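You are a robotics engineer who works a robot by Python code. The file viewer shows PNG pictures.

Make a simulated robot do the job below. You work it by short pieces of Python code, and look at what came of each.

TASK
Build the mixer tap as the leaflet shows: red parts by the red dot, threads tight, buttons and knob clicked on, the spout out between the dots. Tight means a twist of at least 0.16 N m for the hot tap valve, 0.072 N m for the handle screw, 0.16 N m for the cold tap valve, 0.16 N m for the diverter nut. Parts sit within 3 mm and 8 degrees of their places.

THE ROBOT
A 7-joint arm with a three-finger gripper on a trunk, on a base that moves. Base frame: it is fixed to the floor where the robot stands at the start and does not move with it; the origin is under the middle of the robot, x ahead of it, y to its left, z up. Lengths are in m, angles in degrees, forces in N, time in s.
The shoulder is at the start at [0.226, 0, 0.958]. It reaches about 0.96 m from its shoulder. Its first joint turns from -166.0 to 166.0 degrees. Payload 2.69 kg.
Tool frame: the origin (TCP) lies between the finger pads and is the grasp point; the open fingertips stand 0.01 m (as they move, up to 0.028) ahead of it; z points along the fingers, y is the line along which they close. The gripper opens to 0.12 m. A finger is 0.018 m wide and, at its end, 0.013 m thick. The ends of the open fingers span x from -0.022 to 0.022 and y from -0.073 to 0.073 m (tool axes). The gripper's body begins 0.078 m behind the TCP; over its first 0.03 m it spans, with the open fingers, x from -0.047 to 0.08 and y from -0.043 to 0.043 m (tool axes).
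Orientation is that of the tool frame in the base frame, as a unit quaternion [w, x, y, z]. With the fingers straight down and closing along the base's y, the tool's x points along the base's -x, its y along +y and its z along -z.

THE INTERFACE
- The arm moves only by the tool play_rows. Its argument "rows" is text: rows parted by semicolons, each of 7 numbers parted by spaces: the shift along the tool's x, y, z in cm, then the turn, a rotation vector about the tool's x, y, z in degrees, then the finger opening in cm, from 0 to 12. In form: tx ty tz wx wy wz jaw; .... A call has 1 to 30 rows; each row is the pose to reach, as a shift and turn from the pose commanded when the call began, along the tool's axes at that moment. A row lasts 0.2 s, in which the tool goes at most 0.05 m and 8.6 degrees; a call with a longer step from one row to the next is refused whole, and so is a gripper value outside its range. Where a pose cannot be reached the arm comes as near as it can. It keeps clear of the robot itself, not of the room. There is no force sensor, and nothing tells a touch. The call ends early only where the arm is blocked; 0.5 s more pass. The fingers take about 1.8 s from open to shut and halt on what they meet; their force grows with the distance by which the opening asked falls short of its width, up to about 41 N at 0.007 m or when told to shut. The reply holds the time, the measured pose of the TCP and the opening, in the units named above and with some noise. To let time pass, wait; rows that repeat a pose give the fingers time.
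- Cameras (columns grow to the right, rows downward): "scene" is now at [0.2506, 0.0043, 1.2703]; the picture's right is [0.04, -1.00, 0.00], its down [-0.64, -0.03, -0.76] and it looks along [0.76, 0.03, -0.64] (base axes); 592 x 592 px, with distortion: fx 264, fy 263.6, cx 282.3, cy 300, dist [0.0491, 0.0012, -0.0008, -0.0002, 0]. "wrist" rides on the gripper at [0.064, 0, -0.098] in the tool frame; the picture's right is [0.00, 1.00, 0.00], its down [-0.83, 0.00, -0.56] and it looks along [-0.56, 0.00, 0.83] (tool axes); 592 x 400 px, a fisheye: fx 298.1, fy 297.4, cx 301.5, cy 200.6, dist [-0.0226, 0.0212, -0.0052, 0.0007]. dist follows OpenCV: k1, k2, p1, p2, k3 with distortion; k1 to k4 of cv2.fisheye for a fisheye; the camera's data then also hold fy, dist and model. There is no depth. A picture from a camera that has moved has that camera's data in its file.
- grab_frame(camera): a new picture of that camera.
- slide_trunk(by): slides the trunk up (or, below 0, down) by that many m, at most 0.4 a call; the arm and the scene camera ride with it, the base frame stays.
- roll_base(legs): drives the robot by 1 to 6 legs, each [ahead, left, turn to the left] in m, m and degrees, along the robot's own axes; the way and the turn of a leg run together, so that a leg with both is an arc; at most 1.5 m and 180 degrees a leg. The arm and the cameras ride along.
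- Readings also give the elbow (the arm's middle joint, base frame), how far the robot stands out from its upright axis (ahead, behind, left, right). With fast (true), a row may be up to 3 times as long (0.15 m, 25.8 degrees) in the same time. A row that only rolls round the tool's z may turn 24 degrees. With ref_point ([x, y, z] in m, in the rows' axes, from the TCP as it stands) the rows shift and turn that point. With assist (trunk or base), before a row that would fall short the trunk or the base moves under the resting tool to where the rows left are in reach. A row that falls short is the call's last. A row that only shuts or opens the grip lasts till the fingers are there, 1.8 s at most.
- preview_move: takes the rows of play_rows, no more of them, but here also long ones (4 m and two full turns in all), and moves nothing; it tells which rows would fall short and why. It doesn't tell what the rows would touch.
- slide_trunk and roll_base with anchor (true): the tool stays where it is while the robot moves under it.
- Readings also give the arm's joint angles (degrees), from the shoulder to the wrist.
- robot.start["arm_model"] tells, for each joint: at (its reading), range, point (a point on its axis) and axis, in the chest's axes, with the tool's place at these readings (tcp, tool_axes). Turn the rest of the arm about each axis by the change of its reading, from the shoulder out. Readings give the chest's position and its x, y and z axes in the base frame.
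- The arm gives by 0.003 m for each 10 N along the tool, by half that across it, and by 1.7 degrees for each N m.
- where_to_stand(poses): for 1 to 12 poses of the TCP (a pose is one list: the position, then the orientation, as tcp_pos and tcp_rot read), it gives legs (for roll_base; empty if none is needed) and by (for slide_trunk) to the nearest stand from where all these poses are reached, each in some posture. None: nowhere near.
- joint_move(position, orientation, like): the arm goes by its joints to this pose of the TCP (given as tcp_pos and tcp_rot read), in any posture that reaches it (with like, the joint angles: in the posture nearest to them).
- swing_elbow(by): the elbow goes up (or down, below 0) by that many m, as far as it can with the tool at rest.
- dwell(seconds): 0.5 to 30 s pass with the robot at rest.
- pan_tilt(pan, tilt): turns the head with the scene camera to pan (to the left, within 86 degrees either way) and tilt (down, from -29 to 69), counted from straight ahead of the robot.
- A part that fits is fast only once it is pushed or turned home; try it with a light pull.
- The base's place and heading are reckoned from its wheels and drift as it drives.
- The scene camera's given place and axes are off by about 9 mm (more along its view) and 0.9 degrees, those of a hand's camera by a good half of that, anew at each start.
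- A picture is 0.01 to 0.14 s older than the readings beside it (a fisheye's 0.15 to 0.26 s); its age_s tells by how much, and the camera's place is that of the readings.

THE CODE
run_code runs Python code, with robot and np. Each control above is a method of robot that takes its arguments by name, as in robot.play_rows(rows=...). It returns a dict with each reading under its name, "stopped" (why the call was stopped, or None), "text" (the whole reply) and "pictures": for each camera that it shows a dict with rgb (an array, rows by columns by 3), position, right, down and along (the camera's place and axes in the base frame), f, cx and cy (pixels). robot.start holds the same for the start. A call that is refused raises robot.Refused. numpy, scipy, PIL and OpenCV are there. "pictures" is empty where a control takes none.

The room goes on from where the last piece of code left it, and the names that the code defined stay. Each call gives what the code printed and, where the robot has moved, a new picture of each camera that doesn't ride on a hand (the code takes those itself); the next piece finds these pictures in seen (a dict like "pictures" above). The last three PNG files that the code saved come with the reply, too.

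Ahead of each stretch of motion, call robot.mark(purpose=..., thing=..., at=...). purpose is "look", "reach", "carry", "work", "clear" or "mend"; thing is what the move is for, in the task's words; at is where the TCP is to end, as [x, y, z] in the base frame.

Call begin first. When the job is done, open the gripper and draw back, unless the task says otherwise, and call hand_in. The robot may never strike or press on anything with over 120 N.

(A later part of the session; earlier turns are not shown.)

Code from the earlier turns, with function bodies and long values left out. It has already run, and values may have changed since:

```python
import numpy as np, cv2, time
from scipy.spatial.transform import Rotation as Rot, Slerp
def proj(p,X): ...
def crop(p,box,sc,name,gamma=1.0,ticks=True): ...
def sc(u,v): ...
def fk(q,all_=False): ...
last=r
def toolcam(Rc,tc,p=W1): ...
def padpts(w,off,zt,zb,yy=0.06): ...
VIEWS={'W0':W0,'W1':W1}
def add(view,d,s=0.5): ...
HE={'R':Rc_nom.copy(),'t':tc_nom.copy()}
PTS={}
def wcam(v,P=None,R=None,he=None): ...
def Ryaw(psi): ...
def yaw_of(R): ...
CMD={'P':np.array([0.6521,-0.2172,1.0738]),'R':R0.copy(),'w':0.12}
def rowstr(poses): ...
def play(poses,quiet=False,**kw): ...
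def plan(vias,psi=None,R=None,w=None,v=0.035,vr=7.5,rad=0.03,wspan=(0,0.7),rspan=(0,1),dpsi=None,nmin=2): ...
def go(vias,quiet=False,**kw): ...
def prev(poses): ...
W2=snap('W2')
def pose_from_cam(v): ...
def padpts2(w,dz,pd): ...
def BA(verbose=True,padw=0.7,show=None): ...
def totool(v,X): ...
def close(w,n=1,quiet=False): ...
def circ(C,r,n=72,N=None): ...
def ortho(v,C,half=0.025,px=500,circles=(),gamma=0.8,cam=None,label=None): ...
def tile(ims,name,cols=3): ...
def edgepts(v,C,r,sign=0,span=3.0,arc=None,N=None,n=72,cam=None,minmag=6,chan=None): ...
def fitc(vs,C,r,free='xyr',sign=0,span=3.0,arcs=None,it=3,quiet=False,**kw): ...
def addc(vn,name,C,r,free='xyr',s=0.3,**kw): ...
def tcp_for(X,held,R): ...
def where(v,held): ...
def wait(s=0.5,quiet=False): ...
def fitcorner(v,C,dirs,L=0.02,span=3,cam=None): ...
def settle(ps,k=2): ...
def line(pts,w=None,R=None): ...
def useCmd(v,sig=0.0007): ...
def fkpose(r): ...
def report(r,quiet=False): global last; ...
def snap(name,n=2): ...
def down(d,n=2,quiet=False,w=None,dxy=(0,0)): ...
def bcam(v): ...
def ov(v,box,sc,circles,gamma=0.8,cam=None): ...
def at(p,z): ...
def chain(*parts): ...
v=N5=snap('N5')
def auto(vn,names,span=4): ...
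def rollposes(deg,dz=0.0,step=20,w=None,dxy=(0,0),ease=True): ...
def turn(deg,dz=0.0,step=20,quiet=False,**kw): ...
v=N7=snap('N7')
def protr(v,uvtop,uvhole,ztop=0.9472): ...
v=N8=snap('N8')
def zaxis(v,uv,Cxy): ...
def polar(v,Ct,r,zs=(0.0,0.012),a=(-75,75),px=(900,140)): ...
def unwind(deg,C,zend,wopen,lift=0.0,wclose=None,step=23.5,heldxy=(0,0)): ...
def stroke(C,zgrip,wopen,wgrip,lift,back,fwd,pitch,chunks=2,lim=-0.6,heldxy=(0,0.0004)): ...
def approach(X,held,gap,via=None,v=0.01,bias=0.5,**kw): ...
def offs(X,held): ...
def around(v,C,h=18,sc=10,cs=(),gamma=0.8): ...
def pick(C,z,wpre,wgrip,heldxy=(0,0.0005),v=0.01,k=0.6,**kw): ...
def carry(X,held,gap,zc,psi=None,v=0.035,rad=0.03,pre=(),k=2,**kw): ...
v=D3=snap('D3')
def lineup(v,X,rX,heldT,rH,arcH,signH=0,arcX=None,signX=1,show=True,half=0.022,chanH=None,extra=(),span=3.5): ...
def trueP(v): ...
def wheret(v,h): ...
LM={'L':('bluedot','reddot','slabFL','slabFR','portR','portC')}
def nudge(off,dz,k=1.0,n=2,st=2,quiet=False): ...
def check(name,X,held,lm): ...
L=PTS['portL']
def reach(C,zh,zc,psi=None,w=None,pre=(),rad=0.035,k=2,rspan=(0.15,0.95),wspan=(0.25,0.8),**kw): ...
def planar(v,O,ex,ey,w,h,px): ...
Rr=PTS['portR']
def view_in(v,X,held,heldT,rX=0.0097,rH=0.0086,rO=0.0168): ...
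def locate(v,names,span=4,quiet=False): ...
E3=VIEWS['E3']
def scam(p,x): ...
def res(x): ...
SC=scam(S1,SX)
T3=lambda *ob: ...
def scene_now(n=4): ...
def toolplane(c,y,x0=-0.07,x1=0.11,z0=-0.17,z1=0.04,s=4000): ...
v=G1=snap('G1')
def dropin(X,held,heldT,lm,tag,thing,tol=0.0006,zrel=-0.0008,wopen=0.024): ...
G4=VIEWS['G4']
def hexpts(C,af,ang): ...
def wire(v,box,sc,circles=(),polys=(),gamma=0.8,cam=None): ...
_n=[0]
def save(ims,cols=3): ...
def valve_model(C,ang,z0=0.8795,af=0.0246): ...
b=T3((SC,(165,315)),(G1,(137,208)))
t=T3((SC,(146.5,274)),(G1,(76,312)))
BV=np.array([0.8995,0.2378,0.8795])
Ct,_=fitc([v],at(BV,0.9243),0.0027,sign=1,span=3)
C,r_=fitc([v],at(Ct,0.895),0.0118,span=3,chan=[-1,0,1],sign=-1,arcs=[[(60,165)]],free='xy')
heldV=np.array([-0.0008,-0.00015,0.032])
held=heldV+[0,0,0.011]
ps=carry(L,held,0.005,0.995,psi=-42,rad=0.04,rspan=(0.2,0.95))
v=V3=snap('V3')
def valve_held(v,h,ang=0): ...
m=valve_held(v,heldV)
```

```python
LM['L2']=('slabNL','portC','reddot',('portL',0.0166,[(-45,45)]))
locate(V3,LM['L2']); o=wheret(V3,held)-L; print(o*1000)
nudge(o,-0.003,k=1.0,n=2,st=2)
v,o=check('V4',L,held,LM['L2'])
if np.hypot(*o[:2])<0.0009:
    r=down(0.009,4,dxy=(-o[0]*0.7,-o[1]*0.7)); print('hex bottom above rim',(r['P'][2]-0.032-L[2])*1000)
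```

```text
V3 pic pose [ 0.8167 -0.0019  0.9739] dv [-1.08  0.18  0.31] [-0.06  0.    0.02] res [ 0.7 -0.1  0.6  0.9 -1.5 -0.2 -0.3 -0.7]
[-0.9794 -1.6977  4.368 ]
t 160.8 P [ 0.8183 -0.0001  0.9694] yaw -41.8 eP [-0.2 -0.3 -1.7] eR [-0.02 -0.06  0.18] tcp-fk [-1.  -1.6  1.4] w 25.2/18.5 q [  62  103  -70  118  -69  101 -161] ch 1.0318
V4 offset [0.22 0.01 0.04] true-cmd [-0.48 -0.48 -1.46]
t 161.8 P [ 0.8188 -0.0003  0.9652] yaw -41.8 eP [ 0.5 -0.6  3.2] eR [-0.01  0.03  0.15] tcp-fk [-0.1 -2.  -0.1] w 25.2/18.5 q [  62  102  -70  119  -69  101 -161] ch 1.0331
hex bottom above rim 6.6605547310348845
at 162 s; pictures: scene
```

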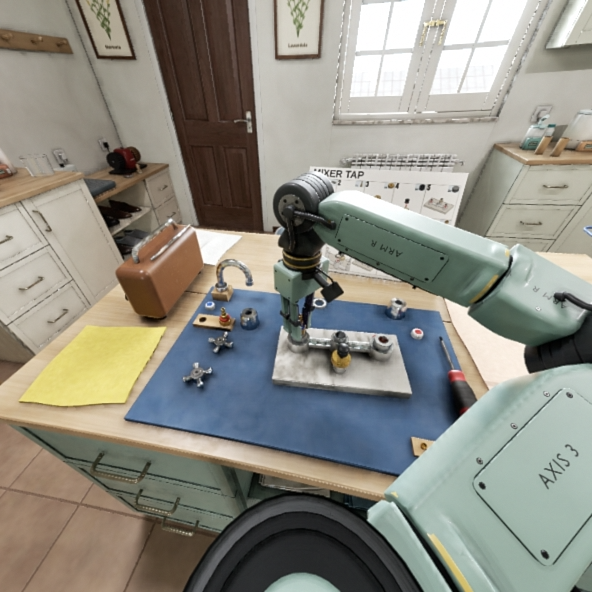

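```python
def rollposes(deg,dz=0.0,step=20,w=None,dxy=(0,0),ease=True,pivot=(0,0)):
    n=int(np.ceil(abs(deg)/step)); f=np.ones(n+(1 if ease and n>1 else 0))
    if len(f)>n: f[0]=f[-1]=0.5
    f=np.cumsum(f)/f.sum(); pv=np.array([pivot[0],pivot[1],0]); A=CMD['P']+CMD['R']@pv; out=[]
    for u in f:
        R=CMD['R']@Rot.from_rotvec([0,0,np.radians(deg*u)]).as_matrix()
        out.append((A-R@pv+np.array([dxy[0],dxy[1],dz])*u,R,CMD['w'] if w is None else w))
    return out
robot.mark(purpose='work',thing='cold (blue) tap valve',at=list(at(L,0.959)))
r=turn(163,0.0008,step=23.5,pivot=heldV); print('gap',(r['P'][2]-0.032-L[2])*1000)
if r['eR'][2]>-0.7:
    r=turn(163,-0.0002,step=23.5,pivot=heldV); print('gap',(r['P'][2]-0.032-L[2])*1000)
```

```text
t 163.8 P [0.8198 0.0008 0.9648] yaw 120.8 eP [ 0.2 -0.4  2. ] eR [ 0.04 -0.06 -0.19] tcp-fk [-1.4 -1.8 -0.4] w 25.2/18.5 q [ 64 110 -74 118 -65  93  -2] ch 1.0328
gap 6.261070189443219
t 165.9 P [ 0.8191 -0.0004  0.9634] yaw -75.8 eP [ 0.4 -0.3  0.7] eR [-0.07 -0.04  0.25] tcp-fk [-1.4 -1.6  2.2] w 25.2/18.5 q [ 65 112 -75 119 -64  92 161] ch 1.0321
gap 4.8212923134164365
at 166 s; pictures: scene
```

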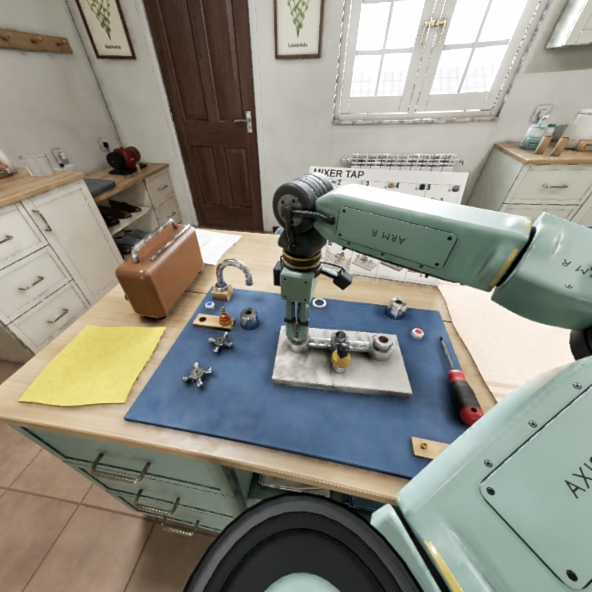

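```python
def gap(X,hz=0.032): return (last['P'][2]-hz-X[2])*1000
def hexstroke(X,back,chunks,wg=0.0205,pitch=0.0016,lim=-0.65,zg=None):
    z=(last['P'][2]-0.0003) if zg is None else zg
    play(unwind(back,X+[0,-0.0003,0],z,0.034,lift=0,wclose=wg)); w0=last['width']
    for d in chunks:
        r=turn(d,-pitch*d/360,step=23.5); print('   gap %.1f'%gap(X))
        if r['eR'][2]<lim or r['width']>w0+0.0006: return True
    return False
t=hexstroke(L,300,[150,150])
if not t: t=hexstroke(L,300,[150,150])
v=snap('V5'); save([crop(v,(250,120,350,250),4,None)])
```

```text
t 170.9 P [0.8197 0.0002 0.9638] yaw -15.9 eP [1.2 0.4 0.7] eR [-0.11 -0.    0.07] tcp-fk [ 0.4 -1.4  1.1] w 25.2/20.5 q [  62  103  -71  119  -69  100 -136] ch 1.0338
t 173.0 P [ 0.8181 -0.001   0.9631] yaw 134.3 eP [-0.4 -0.9  0.7] eR [-0.1  -0.32  0.33] tcp-fk [-0.4 -0.4  1.2] w 25.2/20.5 q [ 64 109 -74 119 -66  94  12] ch 1.0331
   gap 4.5
t 174.9 P [0.8189 0.0013 0.9633] yaw -75.6 eP [0.4 1.5 1.5] eR [-0.07 -0.05  0.36] tcp-fk [-0.2 -0.2 -0.6] w 25.2/20.5 q [ 65 112 -76 119 -64  91 161] ch 1.0328
   gap 4.7
t 179.6 P [ 0.8184 -0.0003  0.9634] yaw -15.8 eP [-0.1 -0.2  0.4] eR [-0.08  0.01  0.21] tcp-fk [ 0.6 -0.1  0.5] w 25.2/20.5 q [  63  103  -71  119  -69   99 -136] ch 1.0342
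t 181.6 P [0.8194 0.0001 0.9619] yaw 134.0 eP [ 0.9  0.2 -0.4] eR [-0.11  0.04  0.03] tcp-fk [-1.  -1.8  1.9] w 25.2/20.5 q [ 64 109 -74 119 -66  94  12] ch 1.0324
   gap 3.3
t 183.6 P [0.819  0.0001 0.9614] yaw -75.7 eP [ 0.5  0.3 -0.3] eR [-0.02  0.03  0.26] tcp-fk [-0.5 -1.3  0.5] w 25.2/20.5 q [ 65 113 -76 119 -64  91 161] ch 1.0323
   gap 2.8
at 184 s; pictures: scene, p5.png
```

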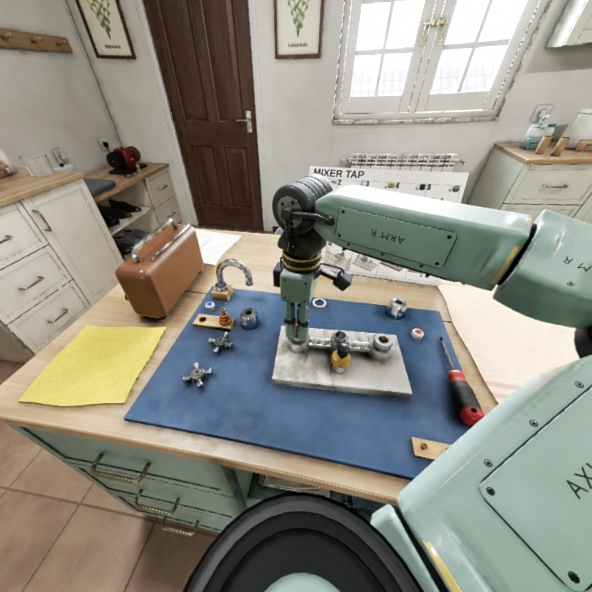

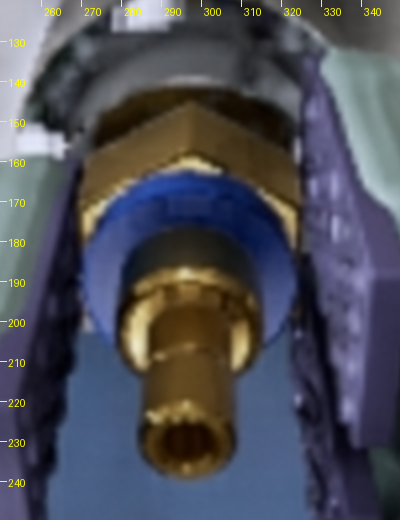

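```python
t=hexstroke(L,300,[120,90,90],zg=0.9608)
if not t: t=hexstroke(L,300,[60,60,60,60,60],zg=0.9598)
v=snap('V6'); save([crop(v,(250,120,350,250),4,None)])
```

```text
t 188.3 P [0.8186 0.0004 0.9603] yaw -16.0 eP [ 0.1  0.5 -0.5] eR [-0.22  0.02 -0.02] tcp-fk [ 0.3 -1.5  0.5] w 25.2/20.5 q [  63  103  -72  119  -69   99 -136] ch 1.0348
t 190.1 P [0.8186 0.0005 0.96  ] yaw 104.4 eP [ 0.1  0.6 -0.3] eR [-0.12 -0.09  0.35] tcp-fk [-0.3 -1.7  1.2] w 25.2/20.5 q [ 65 110 -75 119 -65  92 -18] ch 1.0341
   gap 1.4
t 191.7 P [0.8212 0.0001 0.9598] yaw -165.9 eP [ 2.7  0.2 -0.1] eR [0.35 0.46 0.13] tcp-fk [-1.  -1.2  0.4] w 25.7/20.5 q [ 65 110 -75 119 -65  92  71] ch 1.0331
   gap 1.2
t 193.4 P [0.8194 0.0005 0.9594] yaw -76.2 eP [ 1.   0.6 -0.1] eR [ 0.08 -0.16 -0.18] tcp-fk [ 0.2 -1.8  1. ] w 26.8/20.5 q [ 66 114 -77 119 -63  89 160] ch 1.0326
   gap 0.8
at 193 s; pictures: scene, p6.png
```

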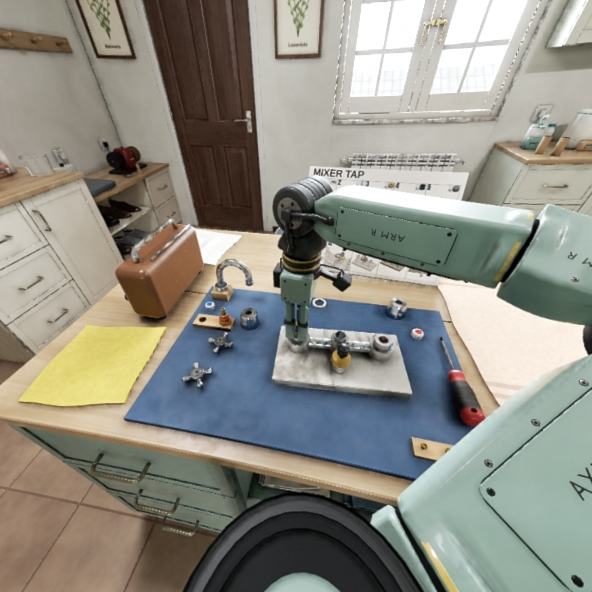

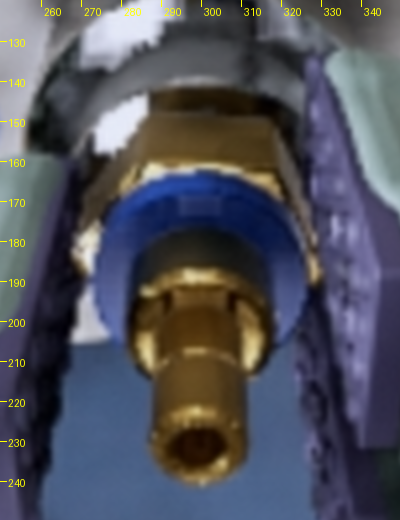

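```python
def hexangle(v,z=None,guess=None):
    """angle of a hexagon's corner from the camera's side (clockwise from above), by edge fit"""
    P,R=trueP(v); g=cv2.GaussianBlur(np.float32(v['rgb']),(0,0),0.7); gx=cv2.Sobel(g,cv2.CV_32F,1,0); gy=cv2.Sobel(g,cv2.CV_32F,0,1); T=toolcam(HE['R'],HE['t'],v); best=[]
    for a in np.arange(-30,30,1.0):
        sc=0
        for dx in np.arange(-0.003,0.0031,0.0005):
            for dy in (-0.001,0,0.001):
                s=0
                for zz in (0.032,0.0195):
                    A=np.radians(a+60*np.arange(-2,3)); Vv=np.c_[dx+0.0143*np.cos(A),dy+0.0143*np.sin(A),0*A+zz]
                    Q=np.concatenate([np.linspace(Vv[i],Vv[i+1],12)[1:-1] for i in range(4)]); t=np.concatenate([np.tile(Vv[i+1]-Vv[i],(10,1)) for i in range(4)])
                    k=(Q[:,0]>dx+0.006)&(np.abs(Q[:,1])<0.0105); u=proj(T,Q[k]); tg=proj(T,Q[k]+t[k]*0.01)-u; tg/=np.linalg.norm(tg,axis=1)[:,None]
                    f=lambda I: cv2.remap(I,np.float32(u[:,:1]),np.float32(u[:,1:]),cv2.INTER_LINEAR)[:,0]
                    s+=np.sqrt(np.linalg.norm(f(gx)*tg[:,1:]-f(gy)*tg[:,:1],axis=1)).mean()*(1 if zz>0.03 else 0.5)
                sc=max(sc,s)
        best.append((sc,a))
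    return sorted(best)[-1][1]
print(hexangle(VIEWS['V5']),hexangle(VIEWS['V6']))
play(unwind(26,L+[0,-0.0003,0],0.9597,0.033,wclose=0.017))
r=play(settle(rollposes(3,0,step=1.5,ease=False),1)); v=snap('V7'); print(hexangle(v)); save([crop(v,(250,120,350,250),4,None)])
```

```text
-5.0 -23.0
t 196.0 P [0.8187 0.0009 0.9592] yaw -102.1 eP [ 0.2  1.1 -0.5] eR [-0.16  0.04 -0.13] tcp-fk [-0.5 -1.3  1.1] w 25.3/17.0 q [ 64 110 -75 119 -65  93 136] ch 1.0331
t 196.7 P [0.8187 0.001  0.9598] yaw -100.2 eP [0.3 1.1 0.1] eR [-0.09  0.1  -1.21] tcp-fk [-0.5 -1.3  0.5] w 25.5/17.0 q [ 65 110 -75 119 -65  93 138] ch 1.0331
-1.0
at 197 s; pictures: scene, p7.png
```

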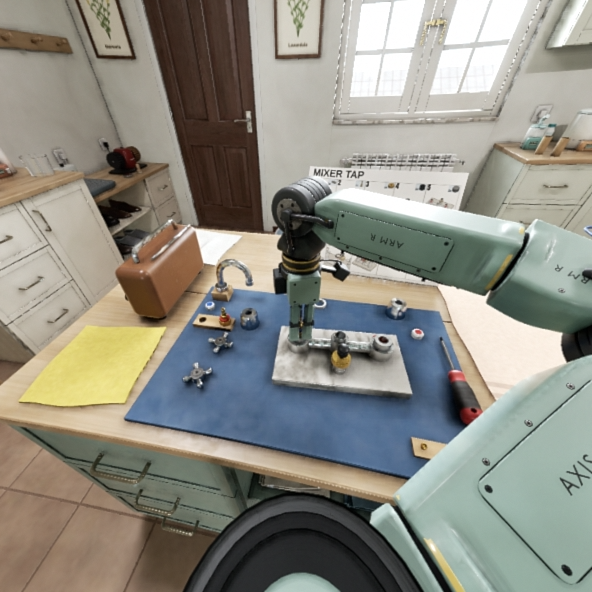

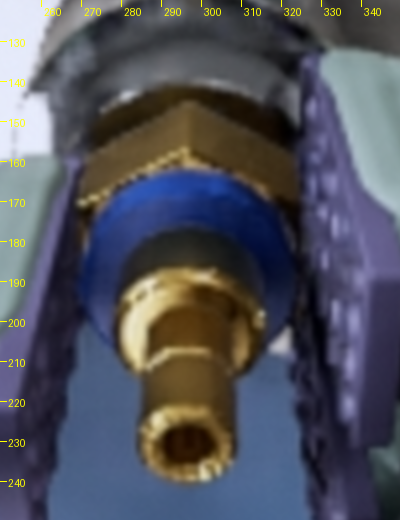

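```python
robot.mark(purpose='clear',thing='cold (blue) tap valve',at=list(CMD['P']))
close(0.036)
RV=np.array([0.8907,0.1779,0.8795])
robot.mark(purpose='reach',thing='hot (red) tap valve',at=list(at(RV,0.9122)))
BIAS=np.array([0.0008,0.0003,-0.0005])
ps=plan([at(CMD['P'],1.012),at(RV-BIAS,1.012),at(RV-BIAS,0.9455)],dpsi=-(259.8+1.2-67.5),w=0.036,rad=0.035,rspan=(0.0,0.97))
print(len(ps),max(np.degrees(np.linalg.norm(Rot.from_matrix(a[1].T@b[1]).as_rotvec())) for a,b in zip(ps,ps[1:])),yaw_of(ps[-1][1]))
play(ps); wait(0.5,True)
v=V1=snap('V1')
Ct,_=fitc([v],at(RV,0.9243),0.0027,sign=1,span=3)
save([wire(v,(250,110,350,230),5,**valve_model(RV,-7.5))])
```

```text
t 197.5 P [0.8186 0.0003 0.9598] yaw -99.2 eP [0.1 0.5 0.1] eR [-0.13  0.18 -0.18] tcp-fk [-0.4 -0.7  0.5] w 36.3/36.0 q [ 65 110 -75 119 -65  92 138] ch 1.0331
30 7.556232427366477 67.49999999999997
t 204.0 P [0.8907 0.1773 0.9454] yaw 67.5 eP [ 0.8 -0.3 -0.1] eR [-0.02 -0.03  0.02] tcp-fk [-0.6 -0.6  1. ] w 36.3/36.0 q [ 31 102 -78 100 -76 100 -41] ch 1.0334
fit C [0.8912 0.177  0.9243] r 2.79 n 72 med px 0.35
at 204 s; pictures: scene, p8.png
```

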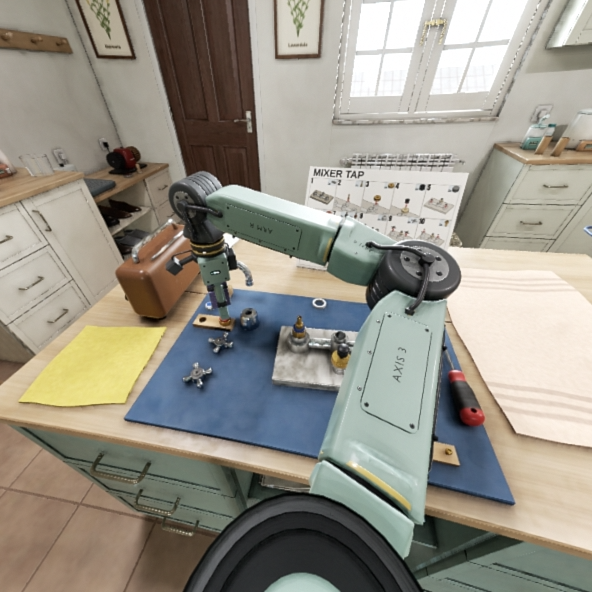

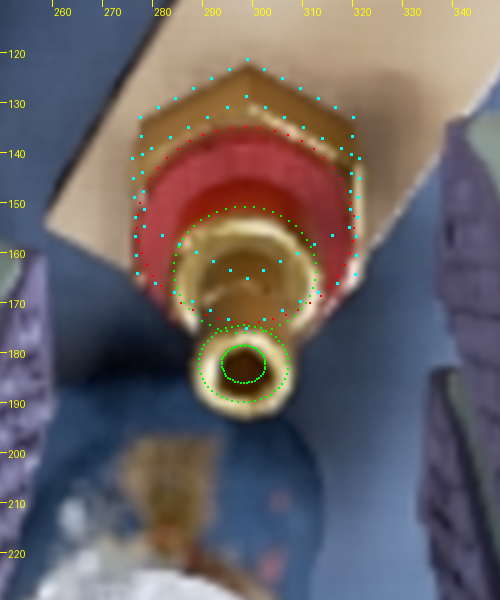

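```python
save([ortho(v,at(PTS['h1'],0.882),0.045,520,cam=wcam(v)),ortho(G1,at(PTS['h2'],0.882),0.045,520,cam=bcam(G1)),ortho(D3,at(PTS['h1'],0.882),0.045,520,cam=bcam(D3))])
```

```text
at 204 s; pictures: p9.png
```

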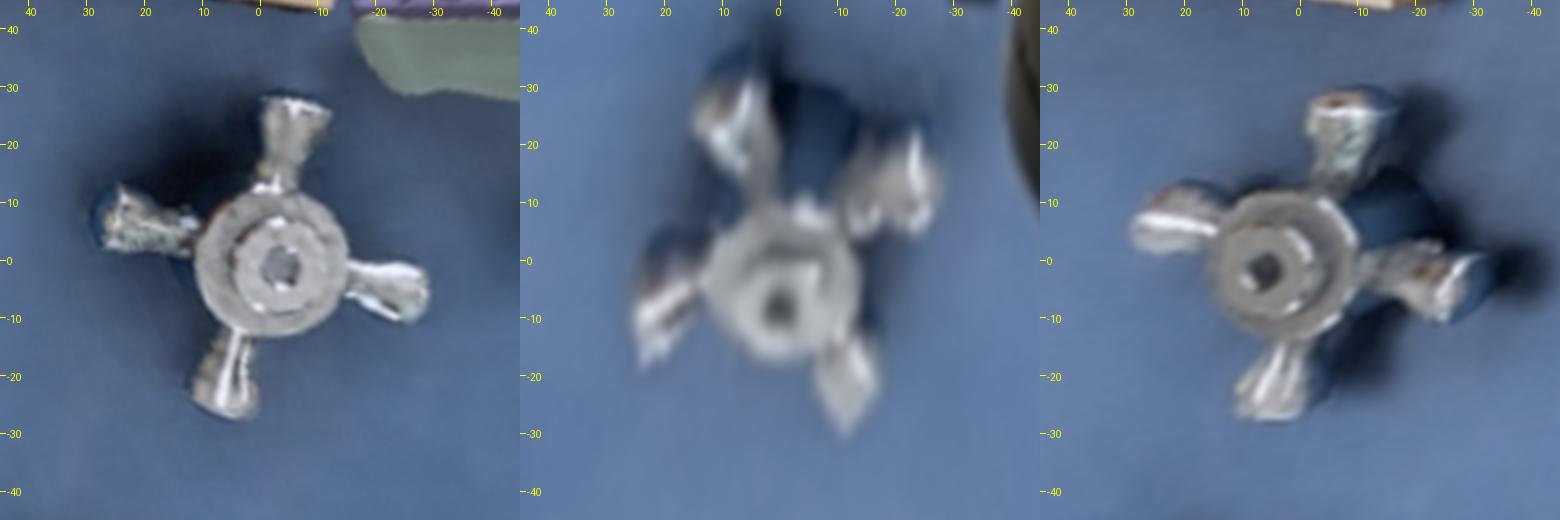

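```python
HV1=V1
RV=np.array([0.8910,0.1773,0.8795])
pick(RV,0.9120,0.032,0.0185,heldxy=(0,0),k=0.8)
v=V2=snap('V2')
Ct,_=fitc([v],at(RV,0.9243),0.0027,sign=1,span=3); t=totool(v,Ct); print(t*1000)
heldV=t+[0,0,0.0448]; held=heldV+[0,0,0.011]
assert 0.024<last['width']<0.0265
robot.mark(purpose='carry',thing='hot (red) tap valve',at=list(at(Rr,0.963)))
BIAS=np.array([0.0002,0.0008,0.0])
ps=carry(Rr,held,0.005,1.035,psi=-17,rad=0.045,rspan=(0.1,0.95)); prev(ps); play(ps)
v=V3=snap('V3'); LM['R2']=('slabNR','slabFR','redbtn',('portR',0.0166,[(-45,45)])); locate(v,LM['R2'])
m=valve_held(v,heldV); m['circles']+=[(Rr,0.0097,'yellow'),(Rr,0.0166,'yellow')]
print((wheret(v,held)-Rr)*1000)
save([wire(v,(250,120,350,250),4,**m),crop(v,(0,0,592,400),1.3,None)])
```

```text
t 206.7 P [0.8918 0.1781 0.9116] yaw 67.5 eP [ 1.2  0.6 -0. ] eR [ 0.04 -0.16 -0.01] tcp-fk [-0.8  0.4 -0.3] w 25.3/18.5 q [ 31  99 -81 101 -79  97 -41] ch 1.0334
fit C [0.8929 0.177  0.9243] r 2.91 n 72 med px 0.22
[ -1.41     0.5474 -12.6803]
every row is in reach
t 211.6 P [ 0.8045 -0.1724  0.9749] yaw -16.8 eP [ 0.2 -0.7 -0.1] eR [-0.15 -0.16  0.19] tcp-fk [-1.4 -1.4  2. ] w 25.3/18.5 q [  84  102  -70  113  -70  103 -163] ch 1.0316
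V3 pic pose [ 0.8033 -0.1722  0.9774] dv [-1.16  0.21  2.48] [ 0.  0. -0.] res [13.4 -3.1 -1.1 -0.2  0.4  1.1 -4.9 -0.1]
[-1.0653 -1.1642  7.4079]
at 212 s; pictures: scene, p10.png
```

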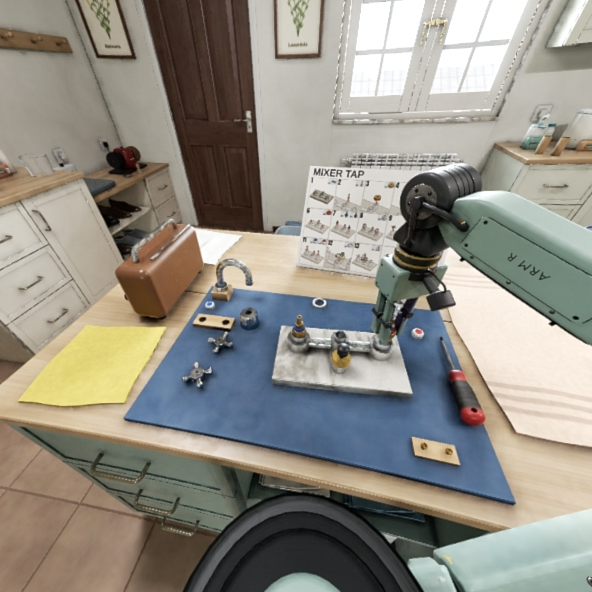

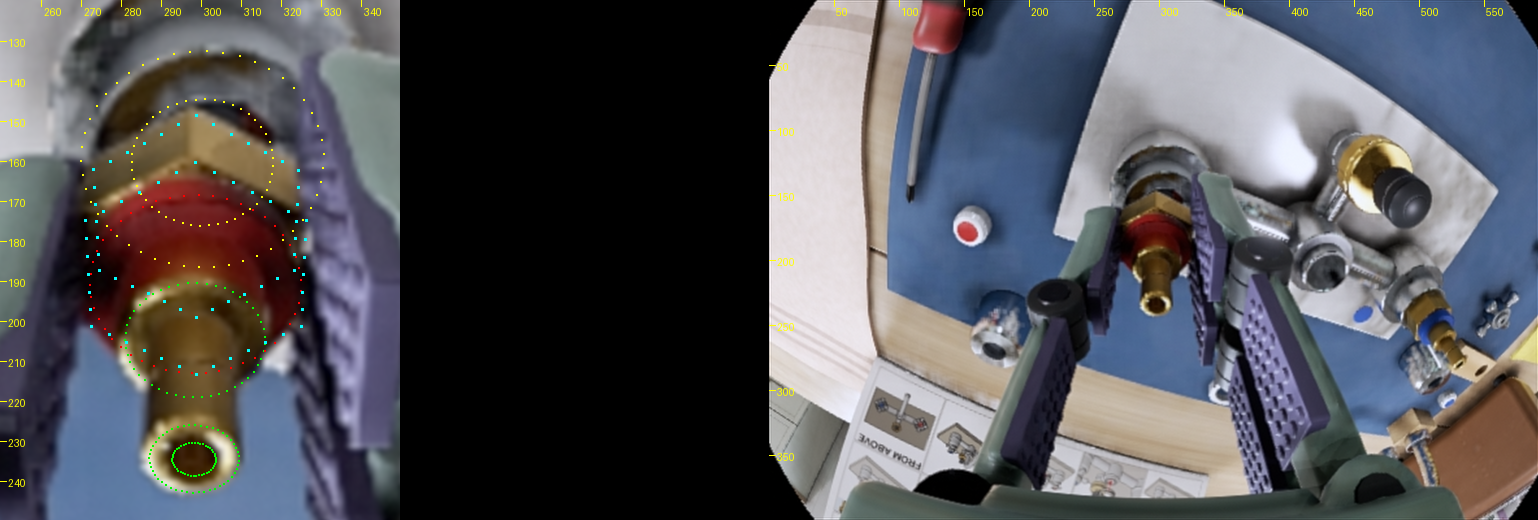

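```python
LM['R2']=('slabFR','redbtn','portC','bluedot','slabNL',('portR',0.0166,[(-45,45)])); locate(V3,LM['R2'])
heldV=np.array([-0.0005,0.0001,0.032]); held=heldV+[0,0,0.011]
o=wheret(V3,held)-Rr; print(o*1000,(trueP(V3)[0]-CMD['P'])*1000)
nudge(o,-(o[2]-0.001),k=1.0,n=2,st=2)
v,o=check('V4',Rr,held,LM['R2'])
if np.hypot(*o[:2])<0.0009:
    r=down(o[2]+0.0068,4,dxy=(-o[0]*0.7,-o[1]*0.7)); print('gap',gap(Rr))
```

```text
V3 pic pose [ 0.8047 -0.1732  0.9751] dv [ 0.24 -0.74  0.2 ] [-0.03 -0.01  0.15] res [ 0.1 -0.1 -0.   0.6  0.1 -0.9  0.2 -0.4  0.3  0.4 -1.8  0.4]
[-0.4074 -2.8325  5.2467] [ 0.4457 -1.4567  0.1251]
t 212.5 P [ 0.8052 -0.1705  0.9708] yaw -16.7 eP [ 0.5 -1.6  0. ] eR [-0.24 -0.13  0.26] tcp-fk [ 0.6 -1.3  1.8] w 25.3/18.5 q [  83  102  -70  114  -71  103 -162] ch 1.0316
V4 offset [ 0.2  -0.48  1.05] true-cmd [ 0.68 -1.97  0.17]
t 213.5 P [ 0.8051 -0.1691  0.9649] yaw -16.7 eP [ 0.6 -0.5  2. ] eR [-0.02 -0.3   0.28] tcp-fk [-0.  -1.4  0.6] w 25.3/18.5 q [  84  101  -71  114  -72  102 -162] ch 1.0317
gap 5.984517330914763
at 214 s; pictures: scene
```

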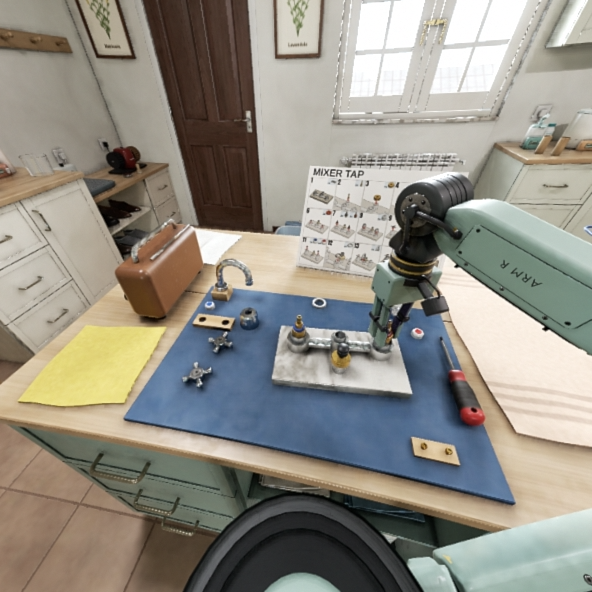

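```python
robot.mark(purpose='work',thing='hot (red) tap valve',at=list(at(Rr,0.959)))
r=turn(163,-0.0006,step=23.5,pivot=heldV); print('gap',gap(Rr))
if r['eR'][2]>-0.7:
    r=turn(162,-0.0004,step=23.5,pivot=heldV); print('gap',gap(Rr))
assert gap(Rr)<5.4
t=hexstroke(Rr,300,[300],pitch=0.0018,zg=0.9628)
if not t: t=hexstroke(Rr,300,[300],pitch=0.0018,zg=0.9613)
v=snap('V5'); print(hexangle(v))
```

```text
t 215.6 P [ 0.8058 -0.1692  0.9637] yaw 145.9 eP [ 0.4 -1.3  1.4] eR [-0.18 -0.24 -0.14] tcp-fk [-0.5 -0.4  0.2] w 25.3/18.5 q [ 86 111 -77 114 -66  93  -3] ch 1.0328
gap 4.845440905915432
t 217.5 P [ 0.8056 -0.1691  0.9624] yaw -52.0 eP [ 0.8 -0.4  0.5] eR [-0.09 -0.24  0.03] tcp-fk [-0.5 -1.6  1.2] w 25.3/18.5 q [ 87 112 -78 114 -64  91 158] ch 1.0314
gap 3.526541335550526
t 222.2 P [ 0.8058 -0.1702  0.9616] yaw 8.2 eP [ 0.1  0.  -1.2] eR [-0.19  0.15  0.15] tcp-fk [ 0.4 -0.4  0.5] w 25.3/20.5 q [  84  103  -73  114  -70  100 -138] ch 1.0326
t 225.6 P [ 0.806  -0.1689  0.9603] yaw -52.0 eP [ 0.3  1.3 -1. ] eR [-0.15 -0.15  0.04] tcp-fk [-0.1 -0.6  2.7] w 25.3/20.5 q [ 87 112 -78 114 -65  91 158] ch 1.0322
   gap 1.4
t 230.6 P [ 0.8049 -0.1699  0.9606] yaw 7.9 eP [-0.8  0.4 -0.7] eR [-0.15  0.17 -0.08] tcp-fk [-0.4  0.2  1. ] w 25.3/20.5 q [  84  104  -73  115  -70   99 -138] ch 1.0347
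t 233.8 P [ 0.8049 -0.1697  0.9593] yaw -51.9 eP [-0.8  0.5 -0.5] eR [-0.13  0.14  0.15] tcp-fk [-0.3 -0.5  1.1] w 25.3/20.5 q [ 87 113 -79 115 -64  90 158] ch 1.0327
   gap 0.4
-27.0
at 234 s; pictures: scene
```

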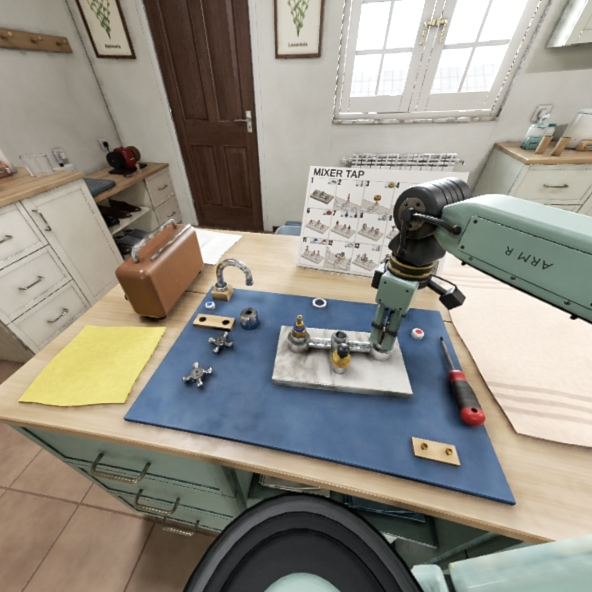

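```python
im1=crop(VIEWS['V5'],(250,120,350,250),4,None)
play(unwind(240,Rr+[0,-0.0003,0],0.9603,0.034,wclose=0.018)); w0=last['width']
tot=925
for d in [115]+[20]*6:
    r=turn(d,-0.0018*d/360,step=23.5); tot+=d; print('   total',tot)
    if r['eR'][2]<-0.6 or r['width']>w0+0.0005: break
wait(0.5,True); v=snap('V6'); save([im1,crop(v,(250,120,350,250),4,None)])
```

```text
t 238.6 P [ 0.8054 -0.1693  0.9599] yaw 68.0 eP [-0.3  1.  -0.4] eR [-0.21  0.23 -0.04] tcp-fk [-0.9 -0.9  1.7] w 25.3/18.0 q [ 84 102 -72 115 -71 101 -78] ch 1.0340
t 240.2 P [ 0.8058 -0.1697  0.9599] yaw -177.0 eP [0.1 0.6 0.2] eR [-0.02  0.23 -0.02] tcp-fk [-0.1 -0.5  0.6] w 25.3/18.0 q [ 87 112 -78 115 -66  91  34] ch 1.0341
   total 1040
t 240.9 P [ 0.8048 -0.1699  0.959 ] yaw -157.2 eP [-0.9  0.4 -0.6] eR [-0.01 -0.03 -0.18] tcp-fk [ 0.9 -0.3  1.4] w 25.3/18.0 q [ 86 111 -78 115 -66  92  54] ch 1.0337
   total 1060
t 241.7 P [ 0.8054 -0.1697  0.9586] yaw -137.5 eP [-0.3  0.5 -0.9] eR [-0.02  0.01 -0.5 ] tcp-fk [ 0.3 -0.6  1.7] w 25.3/18.0 q [ 86 110 -77 115 -66  93  74] ch 1.0316
   total 1080
t 242.4 P [ 0.8056 -0.1691  0.9588] yaw -117.1 eP [-0.1  1.2 -0.6] eR [-0.12 -0.15 -0.11] tcp-fk [ 1.2 -0.   0. ] w 26.5/18.0 q [ 86 110 -77 115 -67  93  95] ch 1.0336
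   total 1100
at 243 s; pictures: scene, p11.png
```

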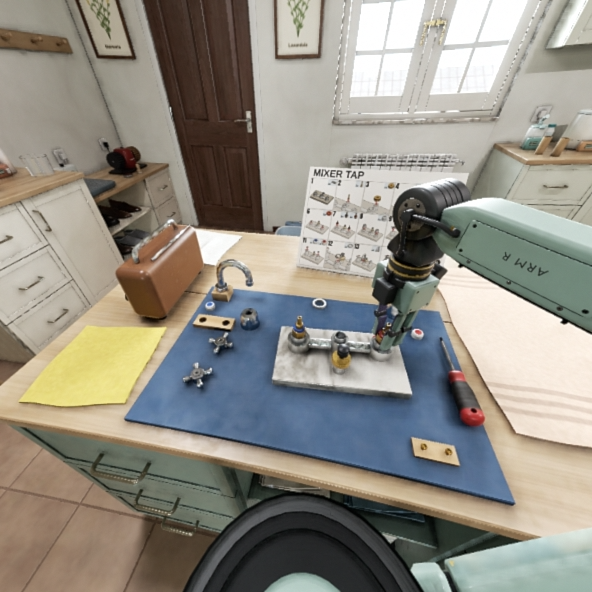

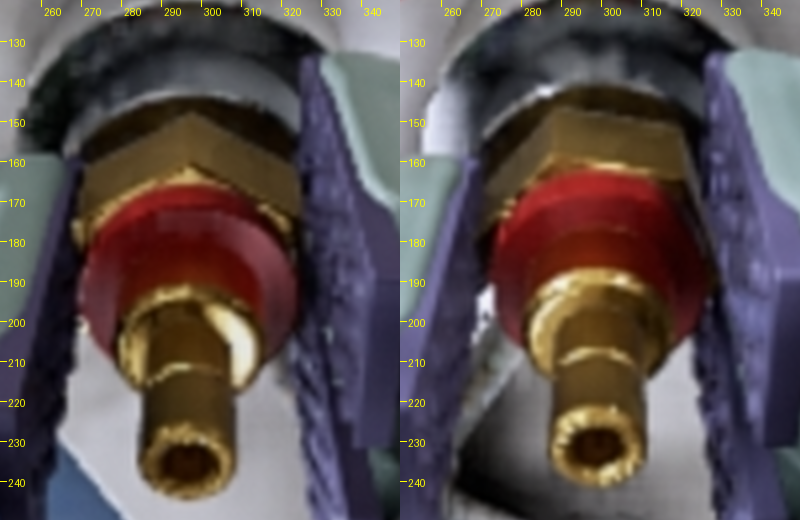

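```python
print(hexangle(v))
play(unwind(19,Rr+[0,-0.0003,0],0.9600,0.032,wclose=0.017))
r=play(settle(rollposes(3,0,step=1.5,ease=False),1)); v=snap('V7'); save([crop(v,(250,120,350,250),4,None)])
```

```text
-21.0
t 245.2 P [ 0.8058 -0.169   0.9587] yaw -136.1 eP [ 0.1  1.2 -1.3] eR [-0.07 -0.29 -0.06] tcp-fk [-0.9 -1.9  1.5] w 25.5/17.0 q [ 85 107 -76 115 -68  96  77] ch 1.0336
t 245.9 P [ 0.8058 -0.1695  0.9591] yaw -134.6 eP [ 0.1  0.7 -0.9] eR [-0.13 -0.17 -1.64] tcp-fk [-0.7 -1.5  1.1] w 25.6/17.0 q [ 85 107 -76 115 -68  95  78] ch 1.0335
at 246 s; pictures: scene, p12.png
```

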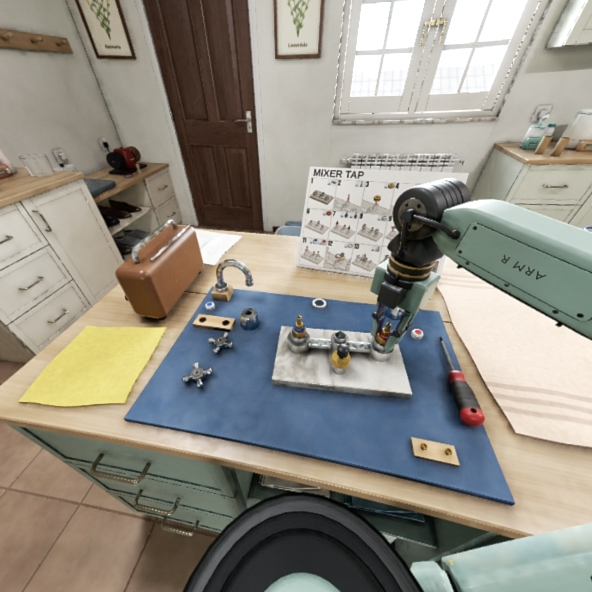

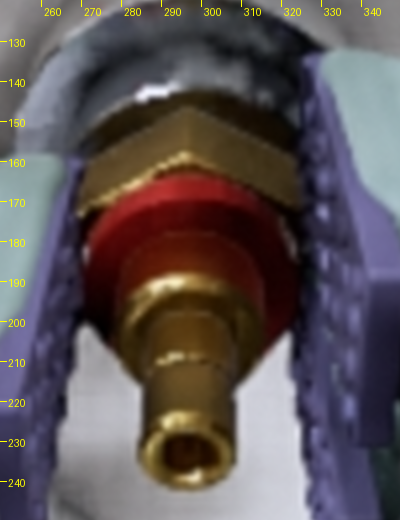

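```python
E1=VIEWS['E1']; locate(N5,('portR','redbtn','slabFR','slabNL'),quiet=True)
X,e=T3((E1,(275.5,15)),(E3,(479,244.5)),(W2,(299.5,347)),(N5,(62,204))); print(X,e); PTS['shroudR']=X
def shroud_model(C,zt): return dict(circles=[(at(C,zt),0.0088),(at(C,zt),0.0192),(at(C,zt-0.036),0.0228,'red'),(at(C,zt-0.021),0.0215,'cyan')])
mR=shroud_model(X,X[2]); mL=shroud_model(PTS['shroudL'],PTS['shroudL'][2])
save([wire(E1,(215,0,345,80),4,**mR),wire(W2,(270,300,330,360),7,**mR),wire(G4,(75,15,160,95),5,**mL),wire(N8,(235,320,290,375),7,**mL)],4)
```

```text
[ 0.949  -0.246   0.9037] [array([0.8, 0.8]), array([-2.4,  0.3]), array([ 0.3, -0.9]), array([-0.3,  2.7])]
at 246 s; pictures: none, as the robot has not moved
```

View /workdir/runs/start0/p13.png

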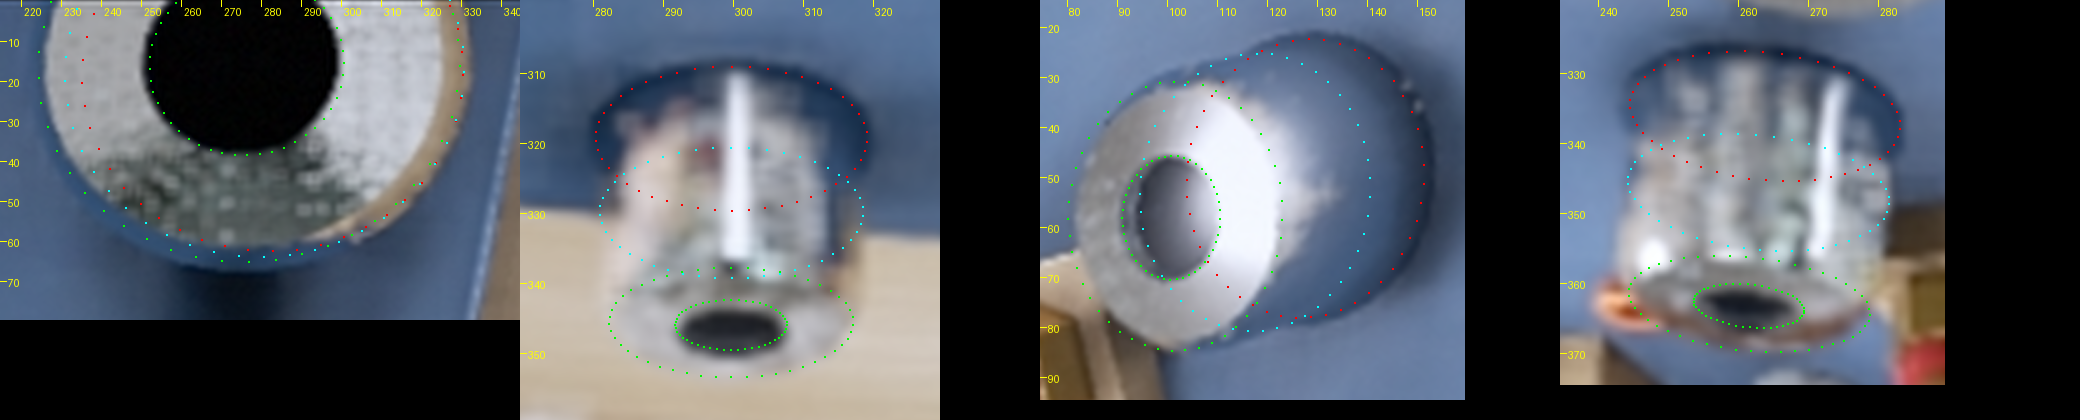

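```python
def save(ims,cols=3):
    _n[0]+=1; time.sleep(0.3); tile(ims if isinstance(ims,list) else [ims],'p%d.png'%_n[0],cols); time.sleep(0.3)
def shroud_model(C,zt): return dict(circles=[(at(C,zt),0.0088),(at(C,zt),0.018),(at(C,zt-0.036),0.0232,'red')])
robot.mark(purpose='clear',thing='hot (red) tap valve',at=list(CMD['P']))
close(0.036)
SR=PTS['shroudR']; robot.mark(purpose='reach',thing='right shroud',at=list(at(SR,0.9155)))
BIAS=np.array([0.0003,0.0005,0.0])
ps=reach(SR,0.942,1.018,w=0.056,rad=0.03); prev(ps); play(ps)
v=H1=snap('H1'); C,r_=fitc([v],SR,0.0088,span=5); print(totool(v,C)*1000)
save([wire(v,(230,90,370,230),4,**shroud_model(C,SR[2]))])
```

```text
t 246.7 P [ 0.807  -0.1697  0.9603] yaw -133.3 eP [1.3 0.6 0.3] eR [ 0.26  0.24 -0.25] tcp-fk [ 0.2 -0.2  0.7] w 35.6/36.0 q [ 86 108 -76 115 -68  95  79] ch 1.0336
every row is in reach
t 249.6 P [ 0.9477 -0.2488  0.942 ] yaw -133.1 eP [-1.  -2.3  0. ] eR [-0.12 -0.19 -0.08] tcp-fk [ 0.4 -0.3  1.7] w 56.4/56.0 q [ 67 105 -86  80 -76  97  61] ch 1.0341
fit C [ 0.9477 -0.2454  0.9037] r 8.90 n 69 med px 0.19
[-2.3163 -2.4101 38.2857]
at 250 s; pictures: scene, p14.png
```

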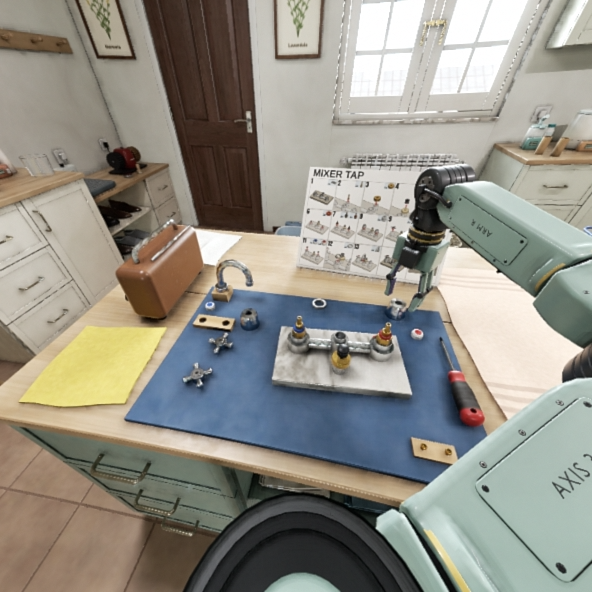

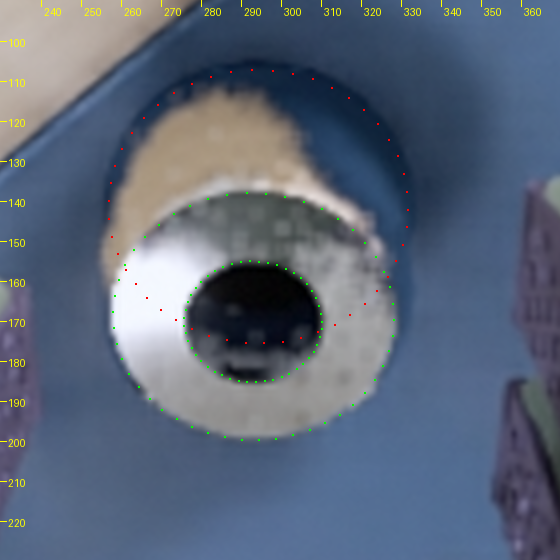

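```python
SR=C.copy()
pick(SR,0.9155,0.052,0.036,heldxy=(0,0.0002),k=0.4,v=0.012)
v=H2=snap('H2'); C,r_=fitc([v],SR,0.0089,'xy',span=5); heldT=totool(v,C); held=heldT+[0,0,0.036]; print(heldT*1000)
assert 0.038<last['width']<0.047
robot.mark(purpose='carry',thing='right shroud',at=list(at(Rr,0.962)))
BIAS=np.array([0.0003,0.0,0.0])
SPT=0.9270+0.0448
play(carry(at(Rr,0.914),held,0.033,SPT+0.012+held[2],rad=0.02))
v=snap('H3'); LM['R3']=('reddot','slabFR','portC','slabNR'); locate(v,LM['R3'])
C,r_=fitc([v],where(v,heldT),0.0089,'xy',span=4); print(totool(v,C)*1000,(wheret(v,totool(v,C))-Rr)*1000)
P,R=trueP(v); m=shroud_model(P+R@heldT,(P+R@heldT)[2]); m['circles']+=[(at(Rr,0.914),0.0235,'yellow'),(at(Rr,SPT),0.0041,'yellow')]
save([wire(v,(230,90,370,250),3.4,**m),crop(v,(0,0,592,400),1.3,None)])
```

```text
t 251.8 P [ 0.9491 -0.2438  0.916 ] yaw -133.1 eP [0.8 0.5 0.5] eR [-0.06 -0.15 -0.12] tcp-fk [-0.8 -1.2  1.6] w 42.8/36.0 q [ 67 103 -87  82 -78  95  62] ch 1.0341
fit C [ 0.9487 -0.2438  0.9037] r 8.90 n 70 med px 0.28
[-0.2593  0.3229 12.2916]
t 254.9 P [ 0.8061 -0.1709  0.9953] yaw -133.1 eP [ 0.3 -1.   0. ] eR [-0.22 -0.03 -0.13] tcp-fk [-0.8 -1.7  0.6] w 42.8/36.0 q [ 85 110 -72 112 -65  98  78] ch 1.0336
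H3 pic pose [ 0.8059 -0.1711  0.9952] dv [-0.15 -0.23 -0.09] [ 0.01 -0.03  0.08] res [-0.2 -2.7 -1.3  0.2 12.8  1.1 -1.   0. ]
fit C [ 0.8056 -0.1709  0.983 ] r 8.90 n 70 med px 0.26
[-0.3145  0.2688 12.2914] [-0.2046 -1.1595 56.028 ]
at 255 s; pictures: scene, p15.png
```

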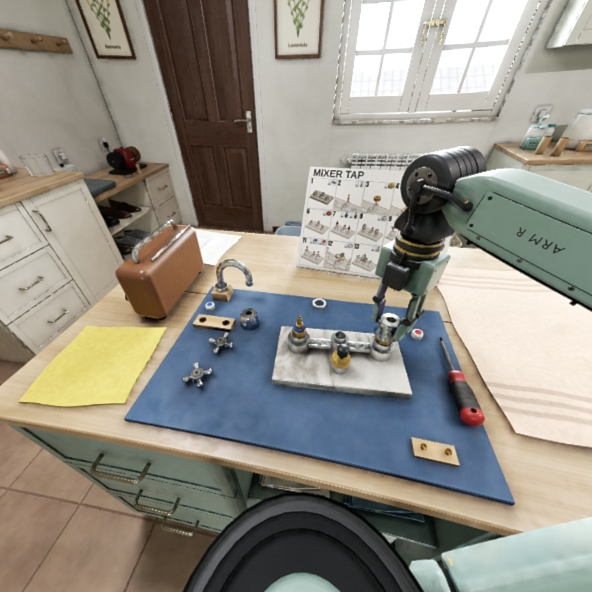

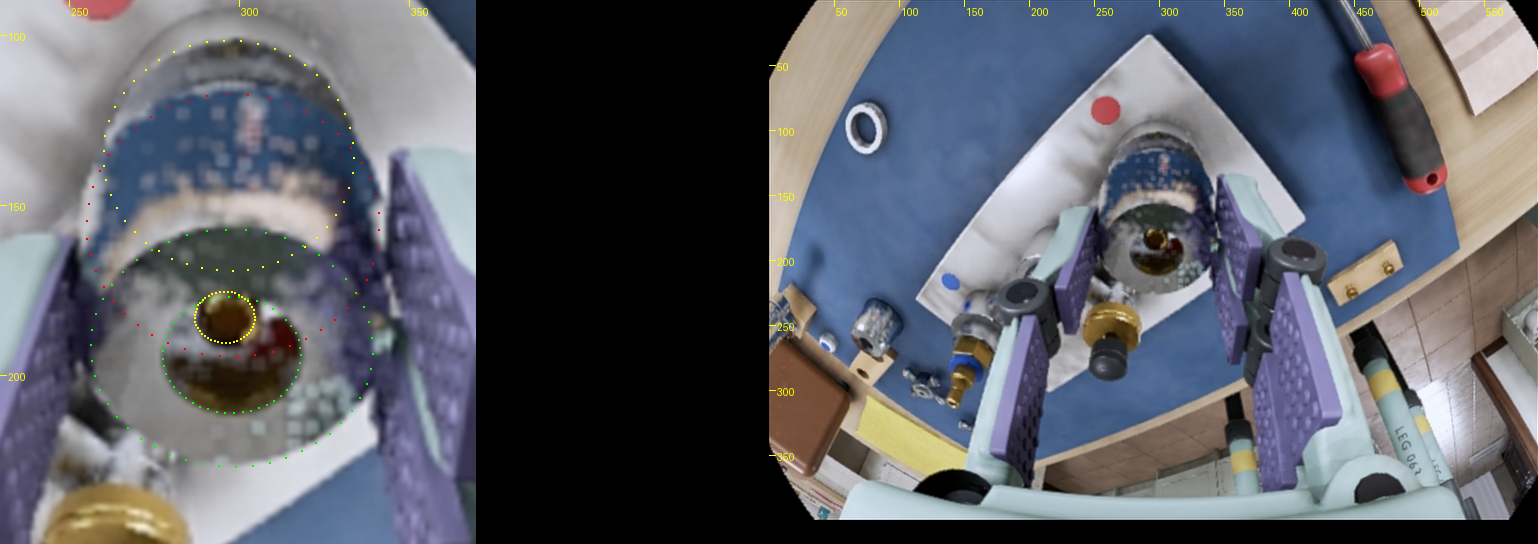

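```python
o=wheret(v,heldT)-Rr
P=CMD['P']-[o[0],o[1]*0.7,0]
r=play(plan([P-[0,0,0.012],P-[0,0,0.0345]],v=0.009,rad=0.006)); print('bottom z',r['P'][2]-held[2])
if r['eP'][2]<2: r=down(0.003); print('bottom z',r['P'][2]-held[2])
v=snap('H4'); save([crop(v,(230,90,370,250),3.4,None)])
```

```text
t 256.3 P [ 0.8072 -0.1691  0.9663] yaw -133.2 eP [ 1.2 -0.   5.5] eR [-0.14  0.02 -0.19] tcp-fk [-1.5 -0.7  1.9] w 42.8/36.0 q [ 85 108 -75 114 -67  96  79] ch 1.0338
bottom z 0.9180118331028093
at 256 s; pictures: scene, p16.png
```

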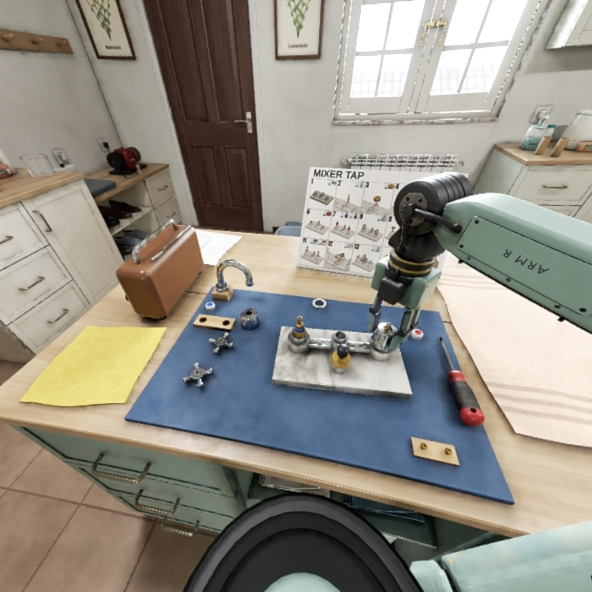

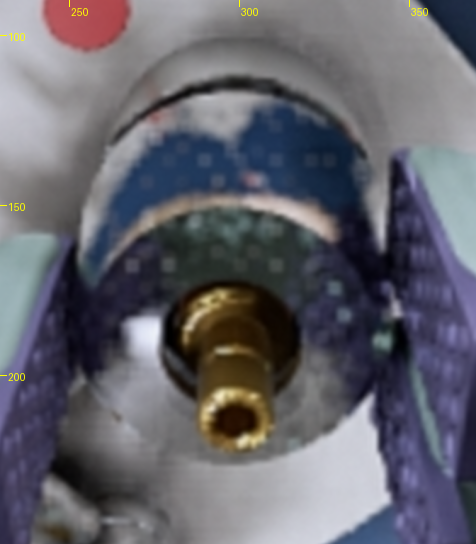

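```python
locate(N8,('portR','slabFR','portL'),quiet=True)
ims=[]
for vv,X,box,sc_ in ((W2,L,(520,230,575,285),8),(N8,Rr,(85,5,195,115),4),(N8,L,(230,262,310,325),6),(N7,Rr,(435,80,525,185),4.5)):
    ims.append(ov(vv,box,sc_,[(at(X,0.914),0.0235,'red'),(at(X,0.9175),0.0238,'lime'),(X,0.0166,'cyan')]))
save(ims,4)
```

```text
at 256 s; pictures: p17.png
```

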